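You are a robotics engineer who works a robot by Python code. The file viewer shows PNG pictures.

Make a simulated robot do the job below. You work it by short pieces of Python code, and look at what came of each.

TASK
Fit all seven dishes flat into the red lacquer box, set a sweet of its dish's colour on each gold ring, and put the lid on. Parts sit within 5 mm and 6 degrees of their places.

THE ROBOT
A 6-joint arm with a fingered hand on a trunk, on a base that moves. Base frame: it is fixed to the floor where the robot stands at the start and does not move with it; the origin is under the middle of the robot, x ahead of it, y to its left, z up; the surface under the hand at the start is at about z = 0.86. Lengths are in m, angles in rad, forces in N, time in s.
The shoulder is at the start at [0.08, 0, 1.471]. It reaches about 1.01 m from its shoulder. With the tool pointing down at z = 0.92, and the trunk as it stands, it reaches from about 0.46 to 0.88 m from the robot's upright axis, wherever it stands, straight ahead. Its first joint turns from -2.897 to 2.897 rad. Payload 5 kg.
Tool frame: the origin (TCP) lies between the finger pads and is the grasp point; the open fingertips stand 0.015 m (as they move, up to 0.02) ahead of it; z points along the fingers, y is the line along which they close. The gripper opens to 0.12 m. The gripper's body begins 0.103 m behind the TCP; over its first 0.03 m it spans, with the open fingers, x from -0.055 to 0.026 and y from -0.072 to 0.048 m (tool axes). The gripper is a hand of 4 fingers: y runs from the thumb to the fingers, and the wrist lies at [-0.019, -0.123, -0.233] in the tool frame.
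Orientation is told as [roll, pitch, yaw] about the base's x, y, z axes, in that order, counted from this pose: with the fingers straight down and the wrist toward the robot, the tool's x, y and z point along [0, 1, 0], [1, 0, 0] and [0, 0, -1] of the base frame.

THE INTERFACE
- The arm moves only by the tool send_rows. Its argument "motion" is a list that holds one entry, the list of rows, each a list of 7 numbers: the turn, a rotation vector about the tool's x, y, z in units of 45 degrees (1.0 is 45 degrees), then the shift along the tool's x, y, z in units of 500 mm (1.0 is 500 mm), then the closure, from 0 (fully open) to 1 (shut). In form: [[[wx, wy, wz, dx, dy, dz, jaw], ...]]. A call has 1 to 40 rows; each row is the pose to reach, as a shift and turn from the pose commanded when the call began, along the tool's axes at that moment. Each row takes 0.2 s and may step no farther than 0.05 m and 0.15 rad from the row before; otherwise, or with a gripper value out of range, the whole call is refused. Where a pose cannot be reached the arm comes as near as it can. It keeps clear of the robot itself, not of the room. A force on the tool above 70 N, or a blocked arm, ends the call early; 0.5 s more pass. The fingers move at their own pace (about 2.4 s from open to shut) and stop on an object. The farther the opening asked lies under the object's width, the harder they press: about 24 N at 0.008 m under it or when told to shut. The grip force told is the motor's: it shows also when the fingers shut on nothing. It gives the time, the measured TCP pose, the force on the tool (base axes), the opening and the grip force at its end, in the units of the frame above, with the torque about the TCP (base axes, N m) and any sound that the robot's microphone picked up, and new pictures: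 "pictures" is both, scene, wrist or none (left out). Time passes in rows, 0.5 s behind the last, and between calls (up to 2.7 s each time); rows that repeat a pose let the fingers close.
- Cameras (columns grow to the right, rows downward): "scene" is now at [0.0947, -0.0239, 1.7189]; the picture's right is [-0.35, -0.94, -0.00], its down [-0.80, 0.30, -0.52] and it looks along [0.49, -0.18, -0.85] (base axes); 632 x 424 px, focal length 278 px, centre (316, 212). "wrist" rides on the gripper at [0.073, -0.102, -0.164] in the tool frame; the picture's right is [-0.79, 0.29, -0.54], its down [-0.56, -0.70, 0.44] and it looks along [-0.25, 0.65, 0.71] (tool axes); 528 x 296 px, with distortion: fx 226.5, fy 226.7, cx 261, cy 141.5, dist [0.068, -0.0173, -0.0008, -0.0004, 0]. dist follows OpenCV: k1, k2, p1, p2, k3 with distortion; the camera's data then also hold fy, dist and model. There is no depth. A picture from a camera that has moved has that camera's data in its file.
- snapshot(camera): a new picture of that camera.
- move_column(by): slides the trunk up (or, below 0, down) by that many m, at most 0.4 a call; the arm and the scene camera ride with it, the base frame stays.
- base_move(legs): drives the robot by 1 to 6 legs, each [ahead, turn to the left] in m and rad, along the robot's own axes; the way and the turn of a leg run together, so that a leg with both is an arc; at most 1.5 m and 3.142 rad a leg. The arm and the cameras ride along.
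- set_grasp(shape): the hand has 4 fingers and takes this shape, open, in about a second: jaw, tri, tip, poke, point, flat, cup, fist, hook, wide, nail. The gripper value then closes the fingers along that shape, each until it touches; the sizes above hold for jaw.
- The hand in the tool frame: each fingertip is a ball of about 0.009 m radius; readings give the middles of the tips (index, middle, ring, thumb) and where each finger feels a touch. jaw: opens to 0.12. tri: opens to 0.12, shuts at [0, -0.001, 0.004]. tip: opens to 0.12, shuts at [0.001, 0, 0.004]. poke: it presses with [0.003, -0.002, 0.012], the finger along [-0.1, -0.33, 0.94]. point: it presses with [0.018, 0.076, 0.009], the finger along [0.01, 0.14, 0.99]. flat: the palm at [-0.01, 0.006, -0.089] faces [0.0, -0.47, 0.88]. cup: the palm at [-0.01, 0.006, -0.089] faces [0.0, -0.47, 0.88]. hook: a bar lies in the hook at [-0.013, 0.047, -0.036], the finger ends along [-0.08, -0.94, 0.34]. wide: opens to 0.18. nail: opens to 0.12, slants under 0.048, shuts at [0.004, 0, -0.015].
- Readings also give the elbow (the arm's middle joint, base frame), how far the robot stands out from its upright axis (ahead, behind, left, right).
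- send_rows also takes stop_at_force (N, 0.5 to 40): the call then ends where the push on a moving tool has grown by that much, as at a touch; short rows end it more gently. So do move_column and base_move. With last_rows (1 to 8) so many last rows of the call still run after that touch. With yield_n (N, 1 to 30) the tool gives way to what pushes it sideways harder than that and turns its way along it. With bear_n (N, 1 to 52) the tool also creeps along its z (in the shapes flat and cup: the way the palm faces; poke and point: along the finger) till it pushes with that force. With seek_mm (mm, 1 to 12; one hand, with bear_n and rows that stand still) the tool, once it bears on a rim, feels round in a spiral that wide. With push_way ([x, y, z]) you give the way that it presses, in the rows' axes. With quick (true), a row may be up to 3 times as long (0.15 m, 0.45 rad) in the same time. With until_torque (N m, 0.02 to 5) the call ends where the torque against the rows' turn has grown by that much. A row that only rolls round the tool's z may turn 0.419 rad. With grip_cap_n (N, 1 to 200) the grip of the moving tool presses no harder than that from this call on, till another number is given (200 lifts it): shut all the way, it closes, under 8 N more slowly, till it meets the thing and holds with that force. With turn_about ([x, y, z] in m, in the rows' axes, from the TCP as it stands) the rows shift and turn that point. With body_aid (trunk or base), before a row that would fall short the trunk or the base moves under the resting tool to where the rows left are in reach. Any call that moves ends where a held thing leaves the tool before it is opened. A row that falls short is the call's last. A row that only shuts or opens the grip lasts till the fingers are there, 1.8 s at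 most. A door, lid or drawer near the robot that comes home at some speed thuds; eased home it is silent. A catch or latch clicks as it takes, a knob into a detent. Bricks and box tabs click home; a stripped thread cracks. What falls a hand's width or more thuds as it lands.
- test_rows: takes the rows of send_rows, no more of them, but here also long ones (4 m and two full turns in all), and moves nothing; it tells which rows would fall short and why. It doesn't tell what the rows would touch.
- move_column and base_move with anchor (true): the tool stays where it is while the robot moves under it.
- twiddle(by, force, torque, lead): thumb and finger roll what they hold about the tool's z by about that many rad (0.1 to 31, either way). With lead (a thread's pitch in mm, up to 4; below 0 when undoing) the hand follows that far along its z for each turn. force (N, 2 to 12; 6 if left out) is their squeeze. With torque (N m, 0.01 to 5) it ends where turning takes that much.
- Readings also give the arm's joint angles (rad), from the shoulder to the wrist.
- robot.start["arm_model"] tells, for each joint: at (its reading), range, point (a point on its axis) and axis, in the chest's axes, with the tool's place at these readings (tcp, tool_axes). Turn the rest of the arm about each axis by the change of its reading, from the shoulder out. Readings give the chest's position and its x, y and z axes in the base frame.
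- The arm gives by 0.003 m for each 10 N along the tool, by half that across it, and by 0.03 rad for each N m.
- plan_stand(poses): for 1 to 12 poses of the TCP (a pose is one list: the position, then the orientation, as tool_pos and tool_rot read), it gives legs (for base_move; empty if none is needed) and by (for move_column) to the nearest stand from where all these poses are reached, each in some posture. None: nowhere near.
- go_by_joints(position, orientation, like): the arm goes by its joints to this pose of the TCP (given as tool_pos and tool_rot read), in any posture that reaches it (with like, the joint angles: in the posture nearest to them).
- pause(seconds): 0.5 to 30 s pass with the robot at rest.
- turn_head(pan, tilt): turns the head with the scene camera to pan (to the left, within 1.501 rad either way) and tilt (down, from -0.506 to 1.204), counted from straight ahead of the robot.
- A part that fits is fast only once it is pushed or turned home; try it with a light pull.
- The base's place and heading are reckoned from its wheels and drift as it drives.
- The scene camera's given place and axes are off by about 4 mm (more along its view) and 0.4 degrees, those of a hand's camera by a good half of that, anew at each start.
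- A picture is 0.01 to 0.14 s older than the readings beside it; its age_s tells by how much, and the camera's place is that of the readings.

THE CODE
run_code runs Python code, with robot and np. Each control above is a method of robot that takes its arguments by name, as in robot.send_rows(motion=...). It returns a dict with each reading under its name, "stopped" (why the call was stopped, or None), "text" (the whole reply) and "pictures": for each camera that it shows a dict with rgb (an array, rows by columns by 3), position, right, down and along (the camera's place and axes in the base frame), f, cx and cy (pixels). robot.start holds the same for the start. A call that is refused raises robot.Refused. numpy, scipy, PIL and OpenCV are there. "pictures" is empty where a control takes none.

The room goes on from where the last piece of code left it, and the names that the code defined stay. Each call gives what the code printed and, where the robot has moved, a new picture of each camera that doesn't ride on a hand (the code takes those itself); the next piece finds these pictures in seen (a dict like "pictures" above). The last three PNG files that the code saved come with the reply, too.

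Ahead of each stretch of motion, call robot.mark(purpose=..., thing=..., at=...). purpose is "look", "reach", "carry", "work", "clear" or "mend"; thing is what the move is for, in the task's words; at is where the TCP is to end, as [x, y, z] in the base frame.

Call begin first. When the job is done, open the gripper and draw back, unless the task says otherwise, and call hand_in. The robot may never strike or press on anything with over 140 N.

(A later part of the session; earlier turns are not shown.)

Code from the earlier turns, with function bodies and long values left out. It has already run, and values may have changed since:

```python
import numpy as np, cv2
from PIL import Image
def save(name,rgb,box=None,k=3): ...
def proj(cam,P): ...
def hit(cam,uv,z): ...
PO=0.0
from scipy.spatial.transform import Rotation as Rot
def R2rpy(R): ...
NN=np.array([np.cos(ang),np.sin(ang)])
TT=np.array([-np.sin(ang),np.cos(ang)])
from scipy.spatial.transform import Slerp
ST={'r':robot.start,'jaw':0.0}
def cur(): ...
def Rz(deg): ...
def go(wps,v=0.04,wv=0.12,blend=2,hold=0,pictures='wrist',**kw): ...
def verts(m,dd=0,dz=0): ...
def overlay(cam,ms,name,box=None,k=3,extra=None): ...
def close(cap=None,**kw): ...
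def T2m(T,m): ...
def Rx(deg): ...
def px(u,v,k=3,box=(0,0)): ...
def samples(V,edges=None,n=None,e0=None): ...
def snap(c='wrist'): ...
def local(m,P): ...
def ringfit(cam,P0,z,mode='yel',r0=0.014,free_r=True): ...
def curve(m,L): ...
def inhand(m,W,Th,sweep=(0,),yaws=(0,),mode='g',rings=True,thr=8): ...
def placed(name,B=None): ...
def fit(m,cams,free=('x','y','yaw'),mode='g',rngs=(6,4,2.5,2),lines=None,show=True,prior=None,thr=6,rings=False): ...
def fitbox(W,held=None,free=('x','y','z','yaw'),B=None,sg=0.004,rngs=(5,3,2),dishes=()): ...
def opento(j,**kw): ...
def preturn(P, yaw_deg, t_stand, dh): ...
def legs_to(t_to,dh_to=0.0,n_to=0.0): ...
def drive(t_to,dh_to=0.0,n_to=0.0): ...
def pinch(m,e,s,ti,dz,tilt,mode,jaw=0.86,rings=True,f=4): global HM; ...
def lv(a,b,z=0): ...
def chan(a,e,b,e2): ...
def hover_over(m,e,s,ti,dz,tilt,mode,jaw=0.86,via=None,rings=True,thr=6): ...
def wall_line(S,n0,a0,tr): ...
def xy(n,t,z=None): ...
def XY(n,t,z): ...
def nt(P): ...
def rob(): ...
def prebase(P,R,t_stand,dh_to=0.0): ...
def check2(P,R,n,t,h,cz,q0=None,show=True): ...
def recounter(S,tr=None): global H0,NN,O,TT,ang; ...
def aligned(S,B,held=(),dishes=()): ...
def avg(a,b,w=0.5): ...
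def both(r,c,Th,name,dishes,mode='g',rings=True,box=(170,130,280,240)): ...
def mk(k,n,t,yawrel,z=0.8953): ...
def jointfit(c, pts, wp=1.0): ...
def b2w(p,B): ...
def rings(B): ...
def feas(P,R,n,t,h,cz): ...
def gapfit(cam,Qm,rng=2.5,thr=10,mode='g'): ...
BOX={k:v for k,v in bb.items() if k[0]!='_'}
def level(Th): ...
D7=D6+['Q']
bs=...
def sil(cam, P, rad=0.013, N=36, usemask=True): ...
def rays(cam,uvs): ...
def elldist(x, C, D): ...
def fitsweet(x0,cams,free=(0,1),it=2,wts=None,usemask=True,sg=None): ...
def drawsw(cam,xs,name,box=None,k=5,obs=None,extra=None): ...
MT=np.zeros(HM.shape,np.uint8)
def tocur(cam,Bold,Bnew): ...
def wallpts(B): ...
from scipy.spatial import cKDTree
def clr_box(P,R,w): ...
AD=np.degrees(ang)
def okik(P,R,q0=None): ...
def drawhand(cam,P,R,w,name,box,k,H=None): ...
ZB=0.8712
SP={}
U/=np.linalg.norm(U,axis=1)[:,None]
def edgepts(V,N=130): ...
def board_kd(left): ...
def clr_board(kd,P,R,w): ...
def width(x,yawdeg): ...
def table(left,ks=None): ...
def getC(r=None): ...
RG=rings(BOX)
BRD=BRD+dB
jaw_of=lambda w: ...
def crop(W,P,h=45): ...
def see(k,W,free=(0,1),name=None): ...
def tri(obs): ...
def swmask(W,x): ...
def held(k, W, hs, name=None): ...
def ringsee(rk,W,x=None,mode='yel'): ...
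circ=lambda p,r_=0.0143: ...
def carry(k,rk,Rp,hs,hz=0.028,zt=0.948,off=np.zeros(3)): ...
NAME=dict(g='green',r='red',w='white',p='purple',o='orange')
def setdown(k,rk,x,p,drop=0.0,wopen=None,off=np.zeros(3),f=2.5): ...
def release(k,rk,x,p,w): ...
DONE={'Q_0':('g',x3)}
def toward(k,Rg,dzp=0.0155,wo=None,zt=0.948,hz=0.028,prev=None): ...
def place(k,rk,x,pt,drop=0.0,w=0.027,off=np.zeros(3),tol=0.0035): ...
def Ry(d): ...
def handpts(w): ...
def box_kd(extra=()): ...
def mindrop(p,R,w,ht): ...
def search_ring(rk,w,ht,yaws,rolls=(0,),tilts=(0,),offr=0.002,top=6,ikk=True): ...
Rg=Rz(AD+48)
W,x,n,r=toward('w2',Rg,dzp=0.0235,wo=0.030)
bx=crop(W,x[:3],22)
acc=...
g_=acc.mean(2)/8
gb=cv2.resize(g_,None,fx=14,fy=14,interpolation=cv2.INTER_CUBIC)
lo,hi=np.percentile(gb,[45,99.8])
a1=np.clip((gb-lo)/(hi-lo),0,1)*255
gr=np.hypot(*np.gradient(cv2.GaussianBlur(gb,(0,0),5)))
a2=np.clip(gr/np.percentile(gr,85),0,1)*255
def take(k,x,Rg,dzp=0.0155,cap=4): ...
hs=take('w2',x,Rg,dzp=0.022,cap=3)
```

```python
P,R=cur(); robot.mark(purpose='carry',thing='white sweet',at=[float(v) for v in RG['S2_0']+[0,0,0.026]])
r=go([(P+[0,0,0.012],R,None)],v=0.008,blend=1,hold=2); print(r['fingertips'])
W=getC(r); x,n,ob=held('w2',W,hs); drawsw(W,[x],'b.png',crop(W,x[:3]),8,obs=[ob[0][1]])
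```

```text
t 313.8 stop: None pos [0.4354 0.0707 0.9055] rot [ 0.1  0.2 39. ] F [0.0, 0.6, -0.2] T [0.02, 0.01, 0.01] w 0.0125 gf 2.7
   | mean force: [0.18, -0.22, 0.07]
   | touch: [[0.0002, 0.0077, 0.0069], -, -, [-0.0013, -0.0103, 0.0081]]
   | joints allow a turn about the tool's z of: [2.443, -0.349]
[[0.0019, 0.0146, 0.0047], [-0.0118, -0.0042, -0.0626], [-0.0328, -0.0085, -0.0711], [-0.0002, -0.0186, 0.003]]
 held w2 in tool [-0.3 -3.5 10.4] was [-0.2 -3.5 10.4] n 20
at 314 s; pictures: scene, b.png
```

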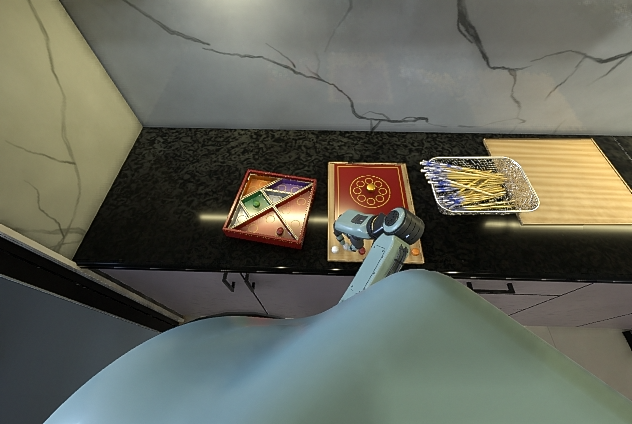

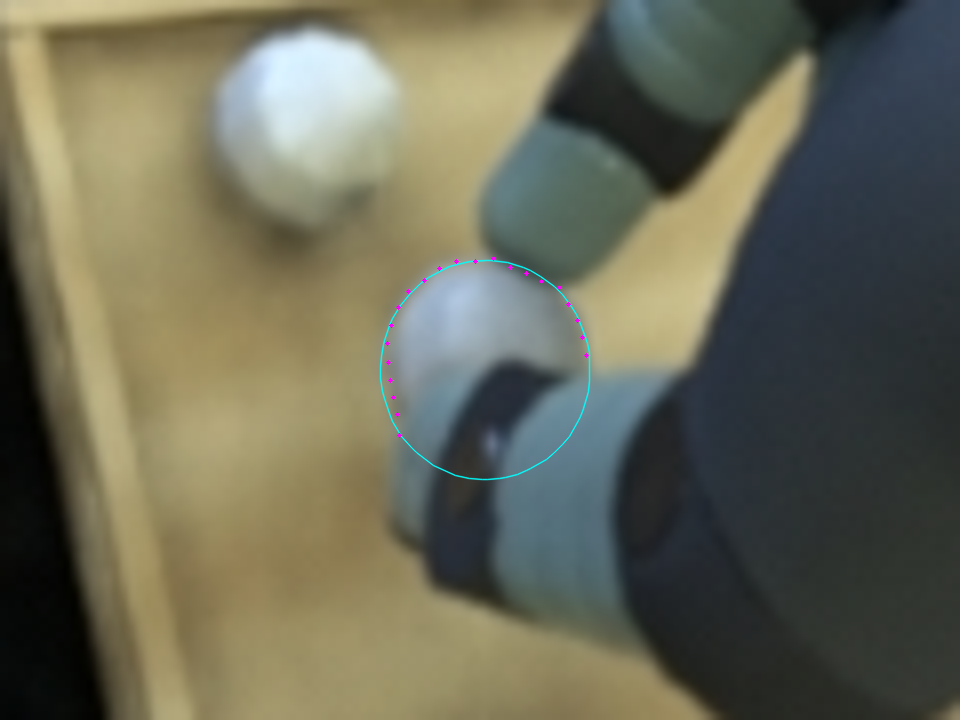

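```python
def plan_drop(rk,p,R,hs,w,ht0,offr=0.002):
    out=[]
    for o_ in [np.zeros(3)]+[xy(rr*np.cos(a_),rr*np.sin(a_),0) for rr in (offr/2,offr) for a_ in np.arange(0,6.28,np.pi/6)]:
        for dz in np.arange(0,0.03,0.0005):
            Pt=p+o_+[0,0,ht0+dz]-R@hs[0]
            if clr_box(Pt+R@np.array([0,-0.0007,0]),R,w)>=0.0002: break
        out.append((dz+0.6*np.linalg.norm(o_),dz,o_))
    out.sort(key=lambda t:t[0]); return out[0][1],out[0][2]
hsw=(np.array([-0.0006,-0.0025,hs[0][2]]),0)
for y in (70,75,80,85,90):
    d,o_=plan_drop('S2_0',RG['S2_0'],Rz(AD+y),hsw,0.021,SP['w2'][2]-ZB); print(y,d,np.round(o_*1000,1))
Rp=Rz(AD+79)
W,x,p,p2=carry('w2','S2_0',Rp,hs,hz=0.030)
```

```text
70 0.0055 [1.9 0.7 0. ]
75 0.007 [ 0.8 -0.6  0. ]
80 0.007 [ 0.7 -1.9  0. ]
85 0.0095 [ 0.4 -0.9  0. ]
90 0.011 [0. 0. 0.]
t 315.8 stop: stopped in row 8: the held thing left the tool; the commanded pose is now the measured one pos [0.5524 0.1866 0.9509] rot [ 0.3  0.2 57.1] F [-0.4, -0.6, -0.1] T [-0.01, -0.04, 0.01] w 0.0 gf 0.1
   | joints allow a turn about the tool's z of: [2.443, -0.349]
   | stopped in row 8: the held thing left the tool; the commanded pose is now the measured one
 held w2 in tool [-8.7 -5.5 10.4] was [-0.2 -3.5 10.4] n 9
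 ring S2_0 own fit mm [-0.9 -3. ] n 4 | dish fit [-1.6  3.3] n 31
at 316 s; pictures: scene, a.png
```

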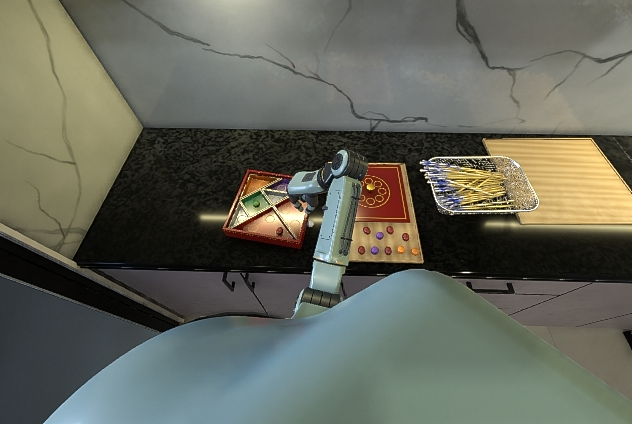

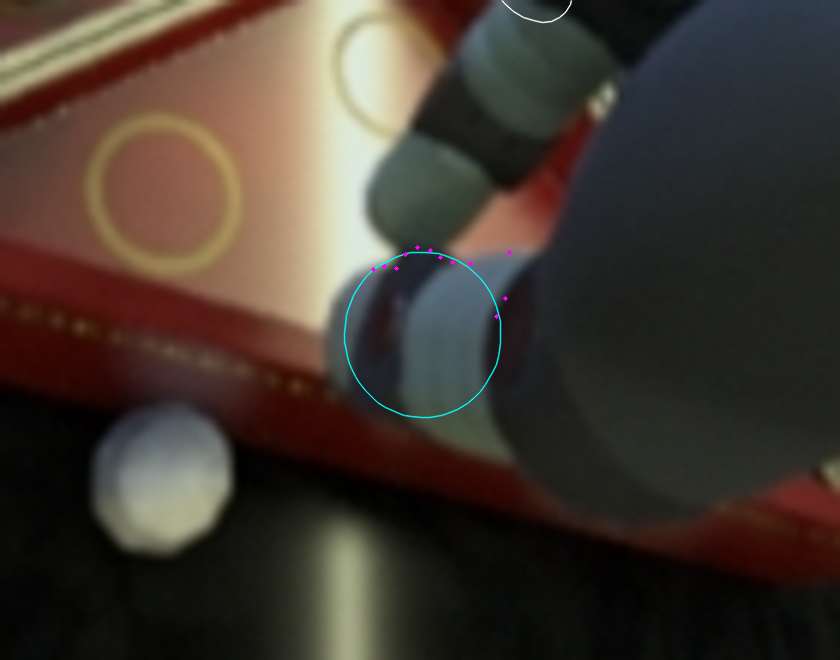

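```python
print(ST['r']['text'])
W=getC(); save('w.png',W['rgb'],None,2); S=seen['scene']; SA=tocur(S,bs,BOX)
save('s.png',S['rgb'],(270,180,360,265),10)
bx=crop(W,x[:3],55); uvw=np.array(px(162,480,6,bx[:2])); print(uvw,bx)
pw=hit(W,uvw+PO,0.874); print('nt',nt(pw),'in box frame',local(BOX,pw))
acc=np.mean([snap()['rgb'] for i in range(6)],0); u,v=uvw.astype(int)
Image.fromarray(np.clip(cv2.resize(acc[v-25:v+25,u-30:u+30],None,fx=14,fy=14,interpolation=cv2.INTER_CUBIC)*1.5,0,255).astype(np.uint8)).save('a.png')
```

```text
t: 315.8
tool_pos: [0.5524, 0.1866, 0.9509]
tool_rot: [0.005, 0.003, 0.996]
wrist_force: [-0.4, -0.6, -0.1]
ft_torque: [-0.01, -0.04, 0.01]
grip_width: 0.0
grip_force: 0.1
shape: tip
fingertips: [[0.0025, 0.0087, 0.0054], [-0.0129, -0.0041, -0.0556], [-0.0323, -0.0083, -0.0653], [0.0006, -0.0118, 0.0045]]
joint angles: [1.08, 0.358, 0.0, 1.667, 0.649, -1.82, -1.133]
elbow: [0.2069, 0.1933, 1.0694]
joints allow a turn about the tool's z of: [2.443, -0.349]
trunk travel left (down, up): [-0.716, 0.124]
robot x, y, heading: [-0.0246, 0.2024, 0.705]
stands out: [0.481, 0.296, 0.338, 0.502]
chest position: [-0.0248, 0.2029, 1.4366]
chest axes: [[0.7588, 0.6514, 0.0031], [-0.6514, 0.7588, -0.0005], [-0.0026, -0.0016, 1.0]]
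head pan, tilt: [-0.848, 1.0]
stopped in row 8: the held thing left the tool; the commanded pose is now the measured one
[214.58333333 228.58333333] (188, 149, 328, 259)
nt [0.5398219  0.25081147] in box frame [-0.03522352 -0.13977681 -0.034     ]
at 316 s; pictures: w.png, s.png, a.png
```

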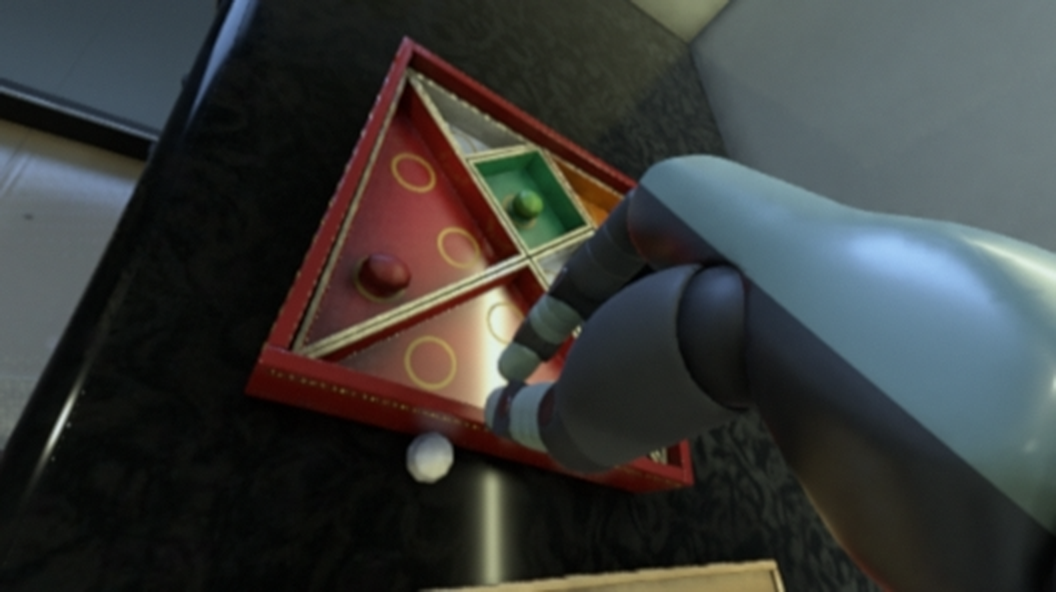

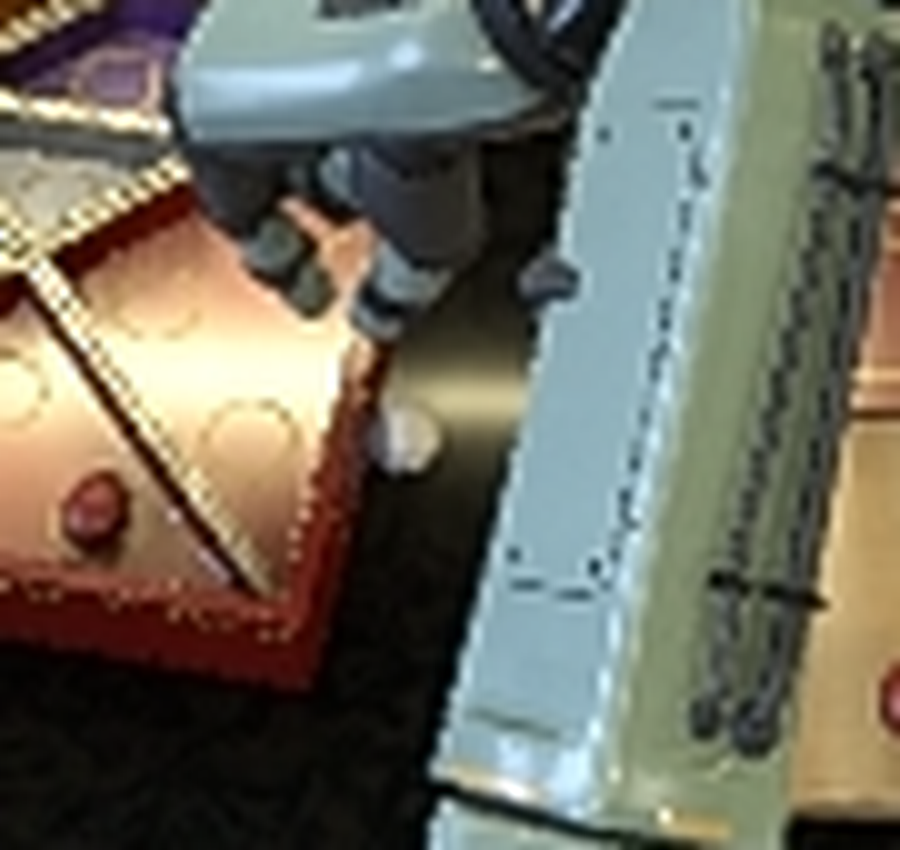

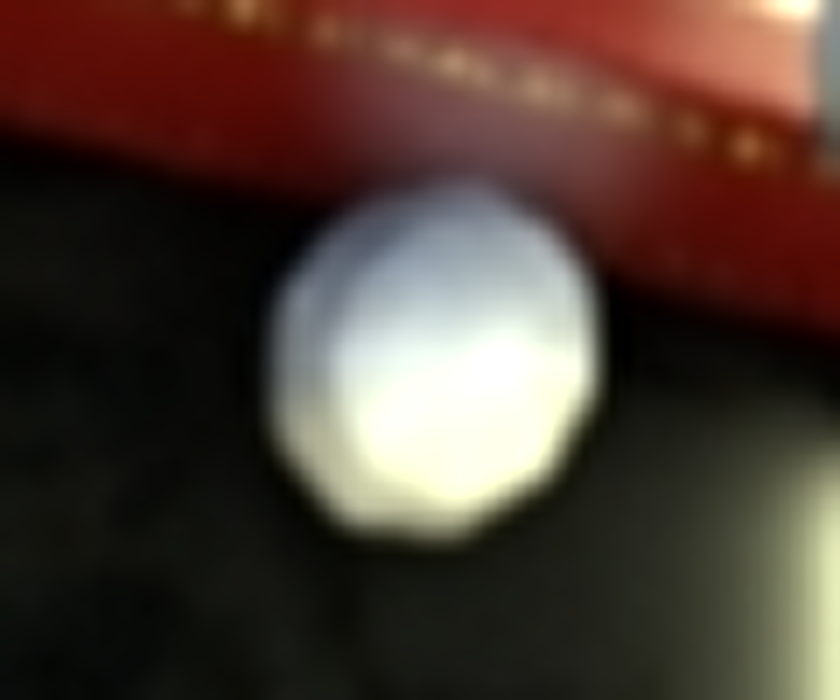

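```python
ZC=0.864
SP['w2']=np.r_[pw[:2],ZC+0.0095,0.012,0.012,0.0105,0]; SP['w1'][2]=ZB+0.0095; SP['w1'][5]=0.0105
x,n=see('w2',W); SP['w2']=x; Wf=W
def outer_kd():
    X=[edgepts(verts(BOX,0,dz),200) for dz in np.arange(0,-0.044,-0.003)]+[edgepts(BRD+[0,0,0.001],200)]
    return cKDTree(np.vstack(X))
print('box half outer',np.abs(local(BOX,verts(BOX))).max(0),BOX['w'])
okd=outer_kd(); yb=np.degrees(BOX['yaw'])
for ro in (0,10,15,20):
    Rg=Rz(yb)@Ry(ro); Pg=np.r_[x[:2],ZC+0.0118]-Rg@np.array([0,0,0.004]); print(ro,'clr %.1f'%(1000*clr_board(okd,Pg,Rg,0.034)),okik(Pg,Rg)[0])
    for y in (70,75,80):
        Rp=Rz(AD+y)@Ry(ro); hs_=(Rg.T@(x[:3]-Pg)+[0,-0.002,0],0); d,o_=plan_drop('S2_0',RG['S2_0'],Rp,hs_,0.0245,0.0095); print('    S2 yaw',y,d,np.round(o_*1000,1),okik(RG['S2_0']+[0,0,0.03],Rp)[0],okik(RG['S2_0']+[0,0,0.075],Rp)[0])
```

```text
w2 moved mm [0.8 1.2 0. ] abc [12.  12.  10.5] yaw 9 n 17 in tool [ -0.9 -18.8  77.5]
box half outer [0.129 0.129 0.   ] 0.0082
0 clr -4.0 True
    S2 yaw 70 0.0145 [0.9 0.4 0. ] True True
    S2 yaw 75 0.013000000000000001 [ 2.  -0.3  0. ] True True
    S2 yaw 80 0.0135 [ 0.7 -1.9  0. ] True True
10 clr 0.3 True
    S2 yaw 70 0.0135 [1.9 0.7 0. ] True True
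    S2 yaw 75 0.013000000000000001 [ 2.  -0.3  0. ] True True
    S2 yaw 80 0.014 [ 0.7 -1.9  0. ] True True
15 clr 0.2 True
    S2 yaw 70 0.0135 [1.9 0.7 0. ] True True
    S2 yaw 75 0.013000000000000001 [ 2.  -0.3  0. ] True True
    S2 yaw 80 0.014 [ 0.7 -1.9  0. ] True True
20 clr 0.2 True
    S2 yaw 70 0.0135 [1.9 0.7 0. ] True True
    S2 yaw 75 0.013000000000000001 [ 2.  -0.3  0. ] True True
    S2 yaw 80 0.014 [ 0.7 -1.9  0. ] False True
at 316 s; pictures: none, as the robot has not moved
```

```python
Rg=Rz(yb)@Ry(15); away=np.r_[np.sin(BOX['yaw']),-np.cos(BOX['yaw']),0]
Pg=np.r_[x[:2],ZC+0.0118]+0.003*away-Rg@np.array([0,0,0.004]); j=jaw_of(0.034)
robot.mark(purpose='mend',thing='white sweet',at=[float(v) for v in Pg])
P,R=cur(); Ph=Pg+[0,0,0.035]+0.003*away
r=go([(np.r_[Ph[:2],0.94],Rg,j,0.02),(Ph,Rg,j,0.015)],wv=0.14,hold=1,pictures='both')
W=getC(r); x,n=see('w2',W,name='b.png')
xx,n,ob=fitsweet(x,[W,Wf],range(6),it=3); print('stereo',np.round(xx,4),n,'box frame',np.round(local(BOX,xx[:3]),4))
Wm=dict(W); b2=fitbox(W,[],dishes=D7); print('sweet in refitted box frame',np.round(local(b2,x[:3]),4))
overlay(W,[verts(BOX),verts(BOX,0,-0.044),verts(BOX,BOX['w'])],'w.png',(100,80,340,296),4)
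```

```text
t 319.0 stop: None pos [0.5431 0.1645 0.9141] rot [ 15.1   0.3 -18.2] F [-0.8, 0.2, 0.6] T [0.0, 0.03, 0.01] w 0.0342 gf 0.0
   | joints allow a turn about the tool's z of: [1.396, -1.92]
w2 moved mm [ 0.1 -3.6  0. ] abc [12.  12.  10.5] yaw 9 n 13 in tool [-8.7 -1.  39.7]
stereo [0.5378 0.1692 0.8808 0.0141 0.0119 0.0101 0.    ] 40 box frame [-0.0389 -0.1409 -0.0272]
B {'x': 0.6198, 'y': 0.2894, 'z': 0.9094, 'yaw': -18.63} mad 0.60 good 267 [[52, 55, 18, 16], [49, 58, 25, 26], [24, 24, 24], [24, 13, 9], [24, 24, 24], [21, 24, 24, 24], [0, 0, 0], [2, 24, 22], [12, 24, 0, 24]]
sweet in refitted box frame [-0.034  -0.1409 -0.0359]
at 319 s; pictures: scene, b.png, w.png
```

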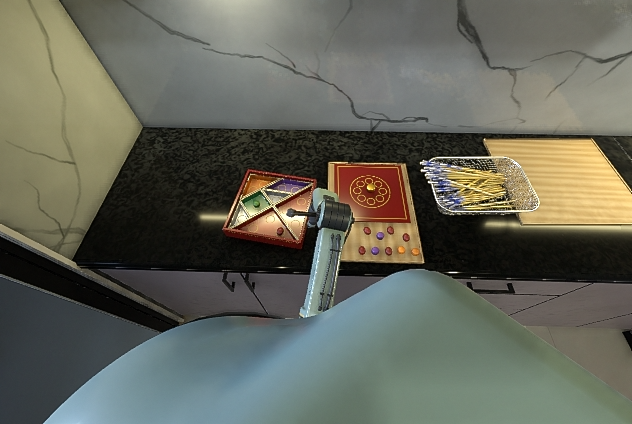

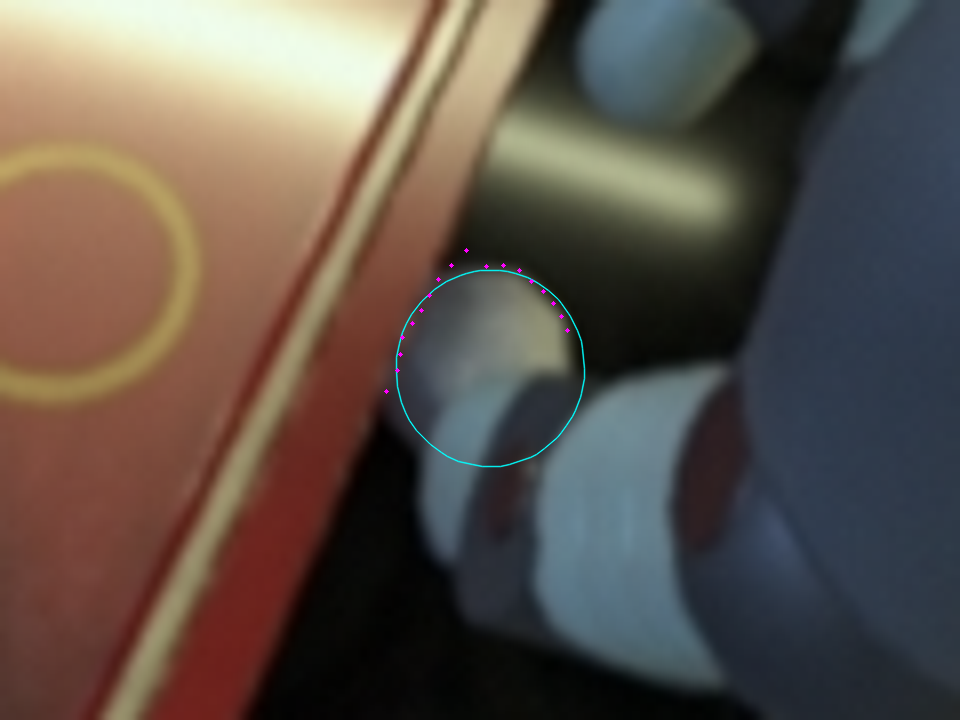

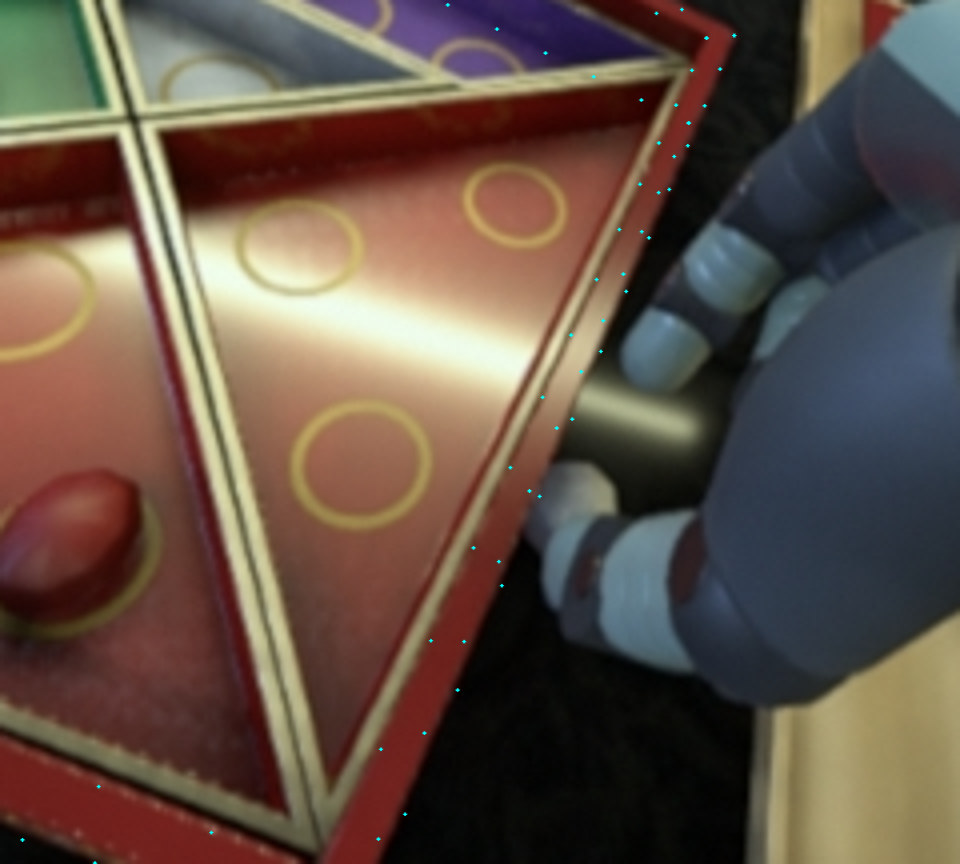

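```python
def boxmask(W,B):
    M=MT.copy(); V=np.vstack([edgepts(verts(B,-0.002),20),edgepts(verts(B,-0.002,-0.044),20)]); uv=proj(W,V); uv=uv[uv[:,0]>-500]
    cv2.fillConvexPoly(M,cv2.convexHull(np.round(uv-PO).astype(np.int32)),255); return M
acc=np.mean([snap()['rgb'] for i in range(5)],0); Wa=dict(W,rgb=acc)
pts=np.array([px(u,v,8,crop(W,x[:3])[:2]) for u,v in [(470,264),(487,265),(503,265),(519,270),(531,281),(544,292),(554,303),(562,316),(568,331),(571,355)]])+PO
L=local(b2,np.array([hit(W,q,0.8735) for q in pts])); print(np.round(L[:,:2]*1000,1))
u=sil(dict(Wf,mask=MT),np.r_[pw[:2],0.8735],0.012); Lf=local(BOX,np.array([hit(Wf,q,0.8735) for q in u])); print('first view extents',np.round(Lf.min(0)*1000,1),np.round(Lf.max(0)*1000,1))
print('cam in box frame',np.round(local(b2,W['position']),3),np.round(local(BOX,Wf['position']),3))
bx=crop(W,x[:3],28); Image.fromarray(np.clip(cv2.resize(acc[bx[1]:bx[3],bx[0]:bx[2]],None,fx=12,fy=12,interpolation=cv2.INTER_CUBIC)*1.6,0,255).astype(np.uint8)).save('a.png')
bf=fitbox(Wf,[],dishes=D7); print(np.round(local(bf,pw)*1000,1))
overlay(Wf,[verts(bf),verts(bf,0,-0.044),verts(bf,0,-0.040)],'w.png',(110,150,310,270),6)
```

```text
[[ -22.6 -133.5]
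 [ -21.7 -135.7]
 [ -20.7 -137.6]
 [ -20.4 -139.8]
 [ -21.1 -141.8]
 [ -21.8 -144. ]
 [ -22.6 -145.7]
 [ -23.8 -147.3]
 [ -25.3 -148.7]
 [ -28.1 -150.2]]
first view extents [ -52.8 -154.   -34.5] [ -20.1 -125.7  -34.5]
cam in box frame [-0.132 -0.116  0.183] [-0.126 -0.198  0.208]
B {'x': 0.6195, 'y': 0.2899, 'z': 0.9087, 'yaw': -18.73} mad 0.63 good 238 [[24, 2, 53, 60], [6, 0, 53, 50], [2, 24, 4], [24, 24, 24], [0, 19, 7], [0, 0, 0, 0], [8, 23, 24], [15, 6, 0], [24, 23, 24, 24]]
[ -35.  -139.4  -34.7]
at 319 s; pictures: a.png, w.png
```

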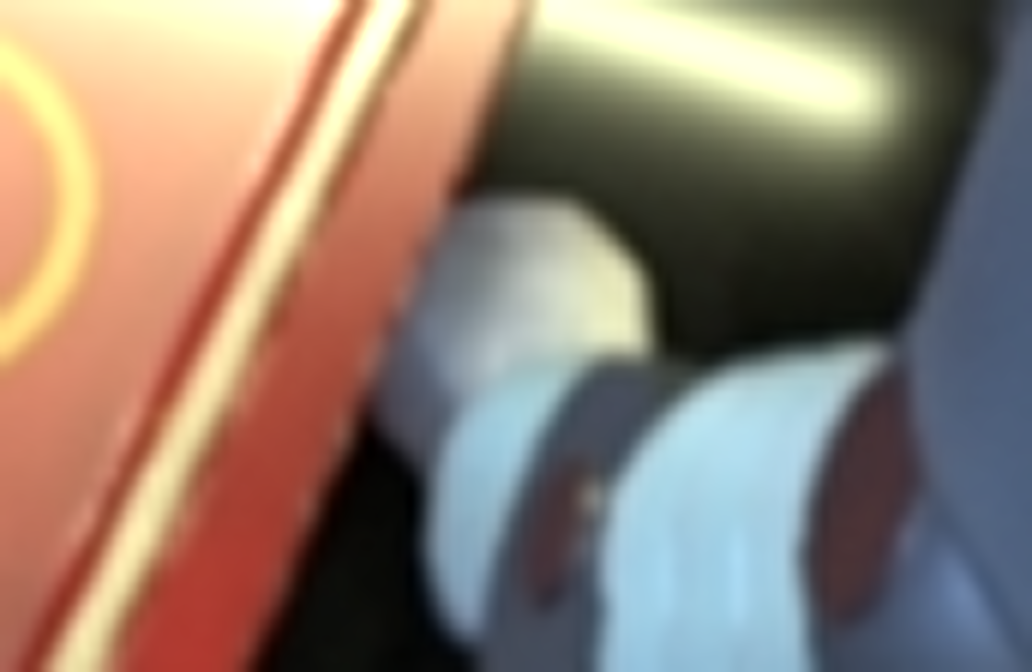

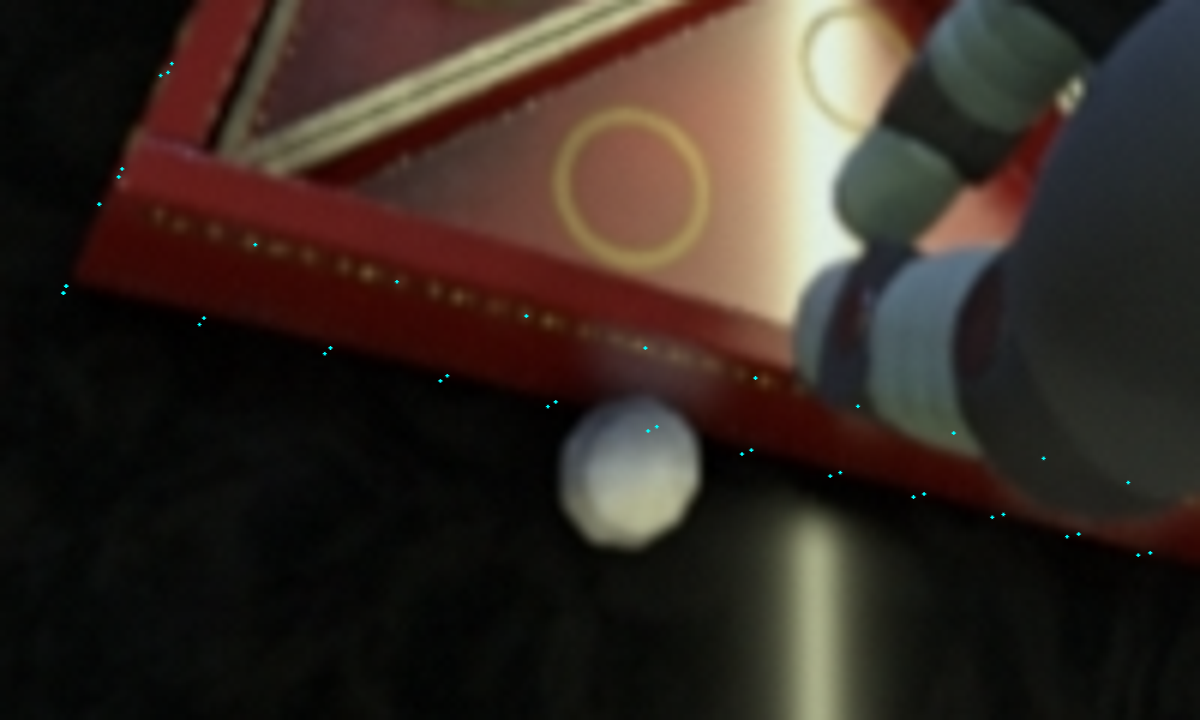

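```python
c_=b2w(np.array([-0.0352,-0.1393,0]),b2); x=SP['w2'].copy(); x[:2]=c_[:2]; x[2]=ZC+0.0095; SP['w2']=x
Pg=np.r_[x[:2],ZC+0.0115]+0.0008*away-Rg@np.array([0,-0.0012,0.004])
r=go([(Pg+[0,0,0.012]+0.001*away,Rg,None,0.012),(Pg,Rg,None,0.008)],blend=1,stop_at_force=2.5)
W=getC(r); W['mask']=boxmask(W,dict(b2,d=b2.get('d',0)+0.003)); xx,n=see('w2',W,name='b.png')
print('target',np.round(Pg,4),'sweet in tool (prediction)',np.round((x[:3]-cur()[0])@cur()[1]*1000,1))
```

```text
t 320.9 stop: None pos [0.5428 0.166  0.8776] rot [ 15.    0.3 -18.6] F [0.2, -0.3, 0.3] T [-0.02, 0.03, -0.01] w 0.0342 gf 0.2
   | joints allow a turn about the tool's z of: [1.571, -2.094]
w2 moved mm [-0.4 -0.4  0. ] abc [12.  12.  10.5] yaw 9 n 8 in tool [ 0.6 -1.9  4.4]
target [0.5425 0.1665 0.8794] sweet in tool (prediction) [ 1.1 -1.6  4.6]
at 321 s; pictures: scene, b.png
```

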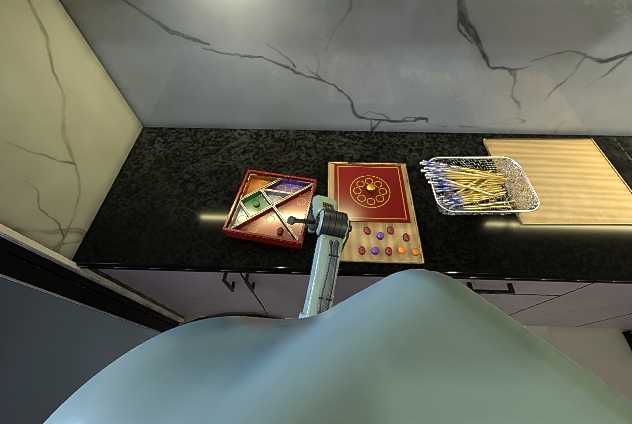

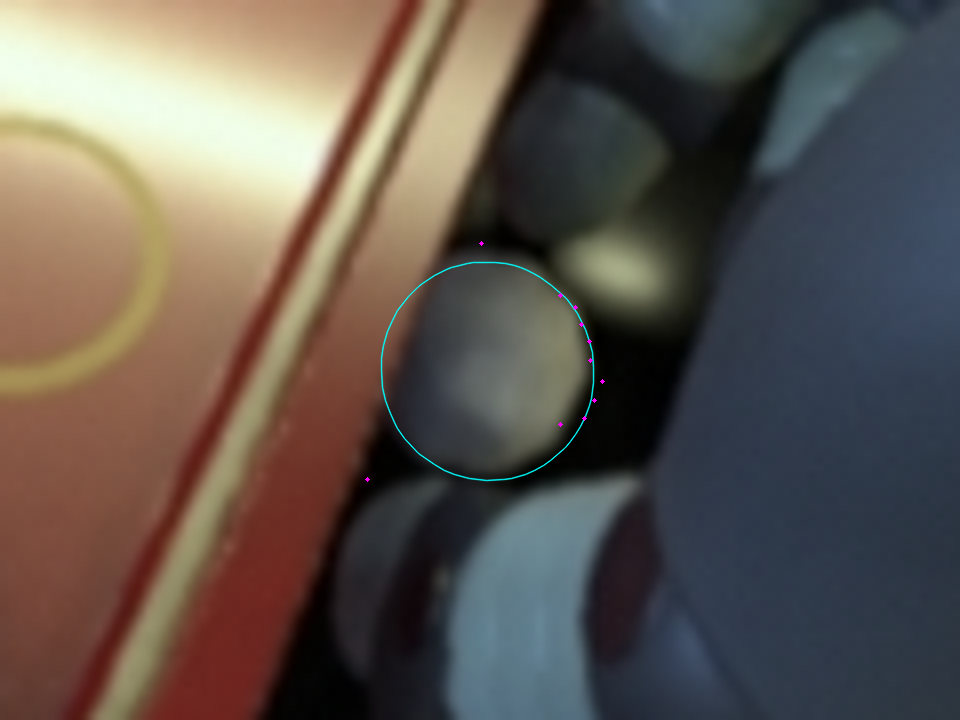

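```python
r=close(4); W=getC(r); W['mask']=boxmask(W,dict(b2,d=b2.get('d',0)+0.003)); xx,n=see('w2',W,name='b.png')
```

```text
t 322.4 stop: None pos [0.5428 0.1659 0.878 ] rot [ 15.    0.2 -18.6] F [0.0, -0.8, -0.9] T [0.0, 0.01, 0.03] w 0.0193 gf 3.9
   | mean force: [-0.15, -0.25, 0.09]
   | touch: [[0.0023, 0.0092, 0.0074], -, -, [0.0006, -0.0139, 0.0065]]
   | joints allow a turn about the tool's z of: [1.571, -2.094]
[[0.0025, 0.0156, 0.0048], [-0.0109, -0.0055, -0.0619], [-0.033, -0.008, -0.072], [0.0, -0.0227, 0.0033]]
w2 moved mm [-0.4  0.9  0. ] abc [12.  12.  10.5] yaw 9 n 7 in tool [ 1.8 -2.3  5.1]
at 322 s; pictures: scene, b.png
```

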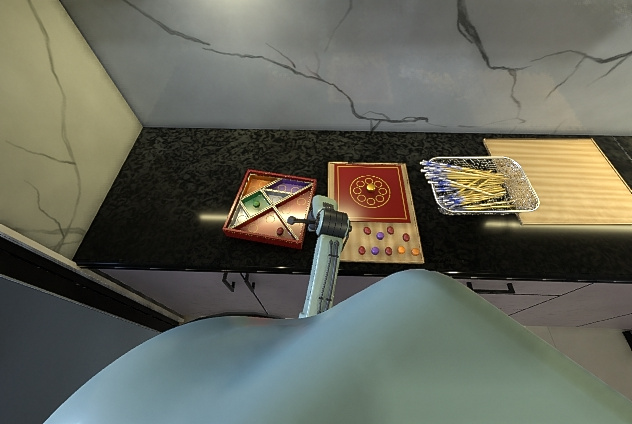

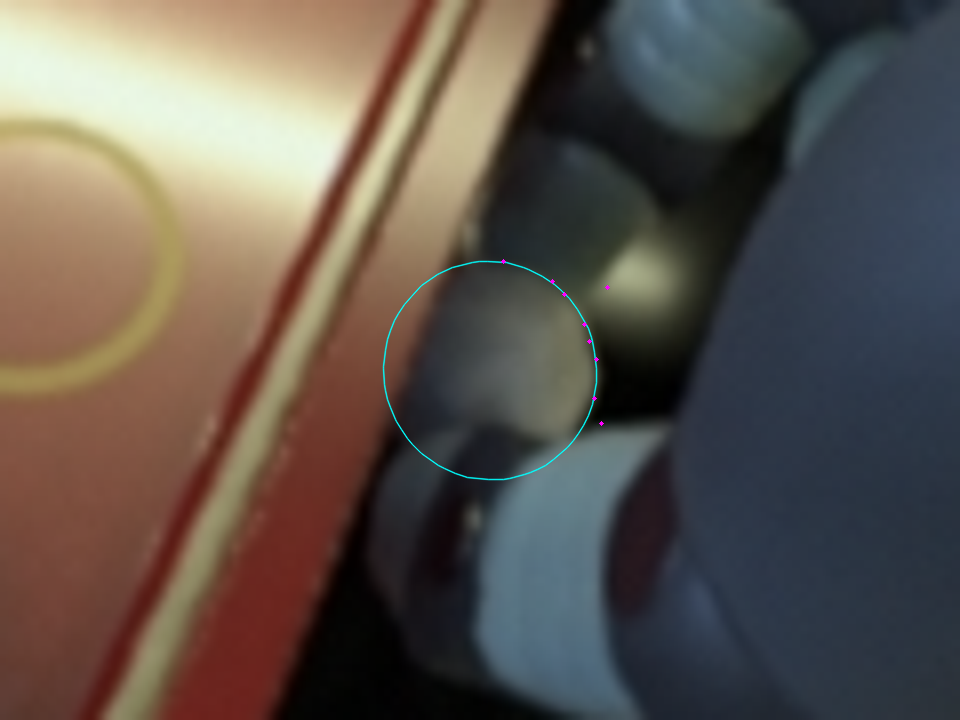

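```python
P,R=cur(); hs=(np.array([0.0016,-0.0026,0.0052]),0.0); SP['w2'][2]=ZB+0.0095
def carry(k,rk,Rp,hs,hz=0.028,zt=0.945,off=np.zeros(3),first=None):
    P,R=cur(); Pp=RG[rk]+off+[0,0,SP[k][2]-ZB]-Rp@hs[0]
    robot.mark(purpose='carry',thing=NAME[k[0]]+' sweet',at=[float(v) for v in Pp])
    Ph=Pp+[0,0,hz]; d=Ph-P; d[2]=0; d/=np.linalg.norm(d)
    Rm=Slerp([0,1],Rot.from_matrix([R,Rp]))
    wps=(first or [(P+[0,0,0.028],R,None,0.02)])+[(np.r_[(P+0.03*d)[:2],zt],Rm(0.15).as_matrix(),None,0.035),(np.r_[(Ph-0.025*d)[:2],zt-0.003],Rm(0.95).as_matrix(),None,0.04),(Ph,Rp,None,0.02)]
    r=go(wps,wv=0.13,hold=1,blend=3)
    W=getC(r)
    if r['stopped']: save('a.png',W['rgb'],None,2); return W,None,None,None
    x,n,ob=held(k,W,hs); p,n1,p2,n2=ringsee(rk,W,x)
    drawsw(W,[x],'a.png',crop(W,x[:3],55),6,obs=[ob[0][1]],extra=[circ(p)])
    return W,x,p,p2
Rp=Rz(AD+76)@Ry(15)
W,x,p,p2=carry('w2','S2_0',Rp,hs,hz=0.032,first=[(P+0.004*away+[0,0,0.012],R,None,0.012),(P+0.006*away+[0,0,0.052],R,None,0.025)]); print(ST['r']['fingertips'])
```

```text
t 326.6 stop: None pos [0.6569 0.2835 0.9217] rot [14.7  0.1 66.9] F [-0.3, 0.1, -0.2] T [-0.02, -0.01, -0.01] w 0.0197 gf 3.7
   | touch: [[0.0018, 0.009, 0.0067], -, -, [0.0022, -0.013, 0.0066]]
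   | joints allow a turn about the tool's z of: [2.967, -0.175]
 held w2 in tool [ 3.2 -1.5  5.6] was [ 1.6 -2.6  5.2] n 18
 ring S2_0 own fit mm [ 0.9 -3.1] n 15 | dish fit [ 1.5 -2.3] n 36
[[0.0025, 0.0156, 0.0048], [-0.0113, -0.0045, -0.0653], [-0.0332, -0.0058, -0.0738], [0.0002, -0.0208, 0.0031]]
at 327 s; pictures: scene, a.png
```

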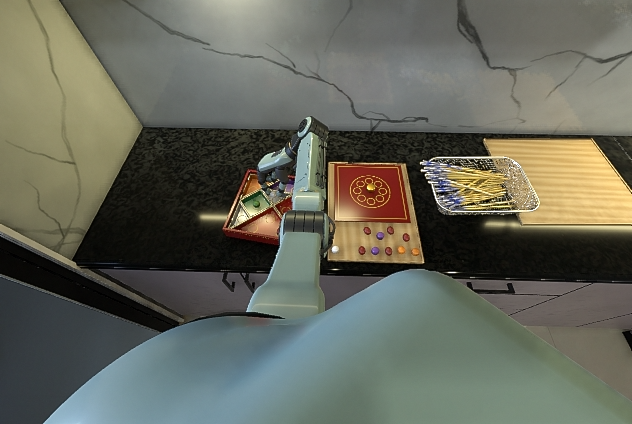

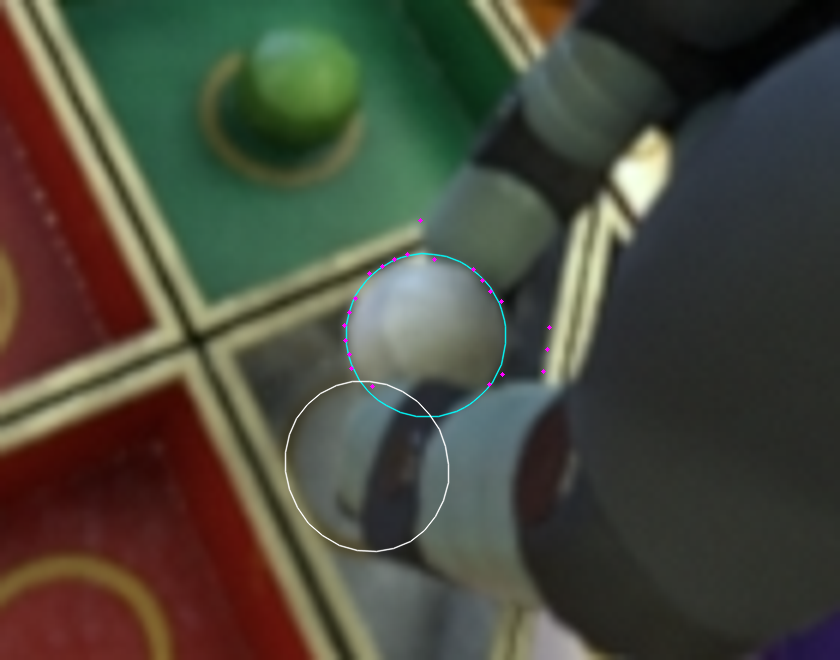

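```python
def localbox(W,x=None):
    Wm=dict(W); Wm['mask']=swmask(W,x) if x is not None else MT
    ls=[dict(kind='ridge',mode='g',thr=15,fn=(lambda m,nm=nm:samples(verts(placed(nm,m))))) for nm in D7]
    return fit(BOX,[Wm],('x','y','yaw'),lines=ls,rngs=(4,2.5,1.5),prior=dict(x=.004,y=.004,yaw=.004))
bl=localbox(W,x); sh=np.array([bl['x']-BOX['x'],bl['y']-BOX['y'],0]); print('box shift',np.round(sh*1000,1),'ring by box',np.round((rings(bl)['S2_0']-RG['S2_0'])*1000,1))
pg,_,ng=ringfit(W,RG['Q_0'],RG['Q_0'][2],'yel',0.0143,False); xg,n,_=fitsweet(np.r_[pg[:2],pg[2]+0.0098,0.0118,0.0118,0.01,0],[W]); print('green off ring',np.round((xg[:3]-pg)*1000,1),ng,n)
pt=(p+p2+rings(bl)['S2_0'])/3; dsh=pt-RG['S2_0']
P,R=cur(); hs=((x[:3]-P)@R*0.6+0.4*hs[0],0.0); print(hs)
for w_ in (0.022,0.025): print(w_,plan_drop('S2_0',RG['S2_0'],R,hs,w_,0.0095))
```

```text
B {'x': 0.6207, 'y': 0.2885, 'yaw': -18.64} mad 0.26 good 229 [[12, 20, 0], [0, 24, 20], [0, 10, 7], [9, 0, 9, 0], [24, 24, 24], [6, 21, 11], [13, 17, 24, 24]]
box shift [ 1.4 -2.   0. ] ring by box [ 1.3 -2.1  0. ]
green off ring [ 1.1 -0.1  9.8] 30 25
(array([ 0.00257556, -0.00194925,  0.005454  ]), 0.0)
0.022 (np.float64(0.009000000000000001), array([ 0.00155475, -0.00125808,  0.        ]))
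0.025 (np.float64(0.0115), array([ 0.00197549, -0.00031216,  0.        ]))
at 327 s; pictures: none, as the robot has not moved
```

```python
def setdown(k,rk,x,p,drop=0.0,wopen=None,off=np.zeros(3),f=2.5):
    P,R=cur(); Pp=P+(p+off+[0,0,SP[k][2]-ZB+drop]-x[:3])
    r=go([(np.r_[Pp[:2],max(Pp[2]+0.008,min(P[2]-0.004,Pp[2]+0.016))],R,None,0.012),(Pp,R,None,0.006)],blend=1,hold=0,stop_at_force=f)
    W=getC(r); hs=((x[:3]-P)@R,x[6]-R2rpy(R)[2]); x2,n,ob=held(k,W,hs)
    print(' over ring mm',np.round((x2[:3]-p-[0,0,SP[k][2]-ZB])*1000,1))
    return W,x2,r
xh=x.copy(); xh[:3]=P+R@hs[0]
W,x2,r=setdown('w2','S2_0',xh,pt,0.0100,off=np.array([0.0017,-0.0003,0]),f=2.0)
bl=localbox(W,x2); pt2=rings(bl)['S2_0']; print('sweet vs ring (same picture)',np.round((x2[:3]-pt2)*1000,1))
drawsw(W,[x2],'a.png',crop(W,x2[:3],55),6,extra=[circ(pt2)])
```

```text
t 328.1 stop: None pos [0.6598 0.2778 0.9025] rot [14.7  0.1 66.9] F [1.0, 0.4, 1.2] T [-0.02, 0.03, 0.02] w 0.0209 gf 4.2
   | touch: [[0.0023, 0.0095, 0.0069], -, -, [0.0011, -0.0154, 0.0064]]
   | joints allow a turn about the tool's z of: [2.793, -0.175]
 held w2 in tool [ 2.1 -1.6  5.3] was [ 2.6 -1.9  5.5] n 17
 over ring mm [ 1.9 -1.2 11.9]
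B {'x': 0.6209, 'y': 0.2887, 'yaw': -18.65} mad 0.24 good 231 [[12, 19, 0], [0, 24, 15], [0, 12, 8], [5, 2, 9, 0], [24, 24, 24], [13, 14, 7], [15, 20, 24, 24]]
sweet vs ring (same picture) [ 1.6 -1.9 21.4]
at 328 s; pictures: scene, a.png
```

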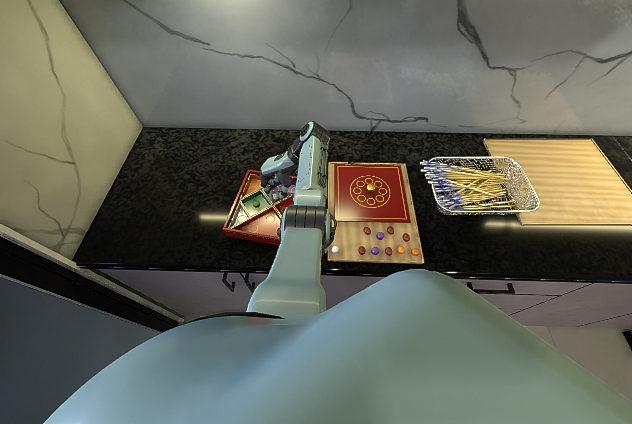

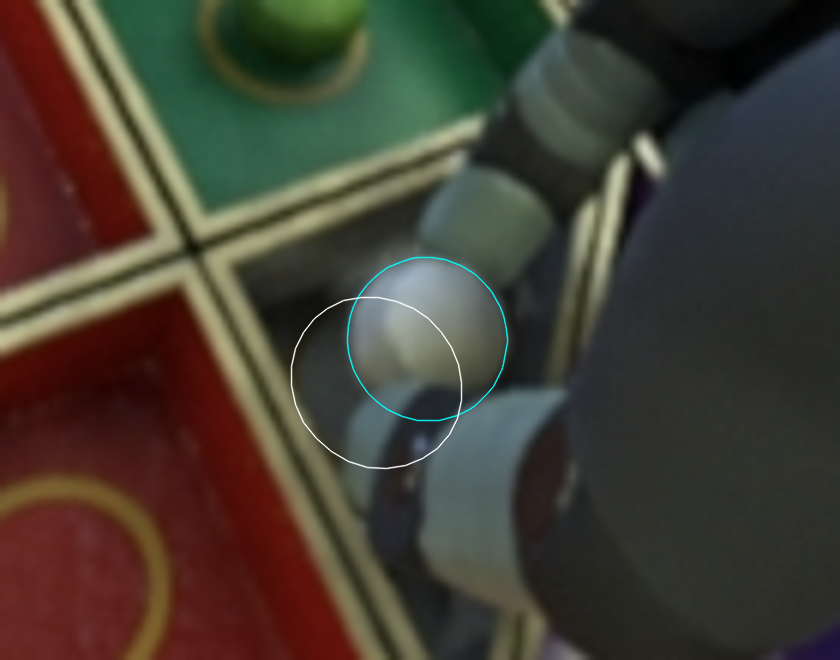

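```python
P,R=cur(); dd=np.array([-0.0002,0.0012,-0.0012])
r=go([(P+dd,R,None)],v=0.003,blend=1,stop_at_force=2.0)
x2[:3]+=dd
x3=release('w2','S2_0',x2,pt2,0.026)
W=getC(); bl=localbox(W,x3); pt2=rings(bl)['S2_0']; print('sweet vs ring (same picture)',np.round((x3[:3]-pt2)*1000,1))
acc=np.mean([snap()['rgb'] for i in range(4)],0); Wb=dict(W,rgb=np.clip(acc*1.5,0,255)); drawsw(Wb,[x3],'b.png',crop(W,x3[:3],35),10,extra=[circ(pt2)])
```

```text
t 328.8 stop: None pos [0.6575 0.2784 0.8997] rot [14.7  0.1 66.9] F [-0.1, -0.4, 0.1] T [-0.02, 0.01, 0.0] w 0.0211 gf 3.0
   | touch: [[0.0021, 0.0102, 0.0067], -, -, [0.001, -0.0154, 0.0059]]
   | joints allow a turn about the tool's z of: [2.793, -0.175]
t 330.1 stop: None pos [0.6577 0.2783 0.8997] rot [14.7  0.1 66.9] F [0.3, 0.8, 0.5] T [-0.03, 0.02, -0.03] w 0.0272 gf 0.1
   | mean force: [0.7, 0.06, 0.51]
   | touch: [[0.0051, 0.0276, 0.0075], -, -, [0.004, -0.0314, 0.0072]]
   | joints allow a turn about the tool's z of: [2.793, -0.175]
 released: off ring mm [2.9 2.3] n 7
B {'x': 0.6186, 'y': 0.2872, 'yaw': -18.92} mad 0.35 good 177 [[11, 19, 0], [6, 24, 18], [0, 11, 8], [4, 0, 9, 0], [24, 24, 24], [13, 15, 7], [14, 20, 24, 24]]
sweet vs ring (same picture) [5.3 4.  9.5]
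at 330 s; pictures: scene, a.png, b.png
```

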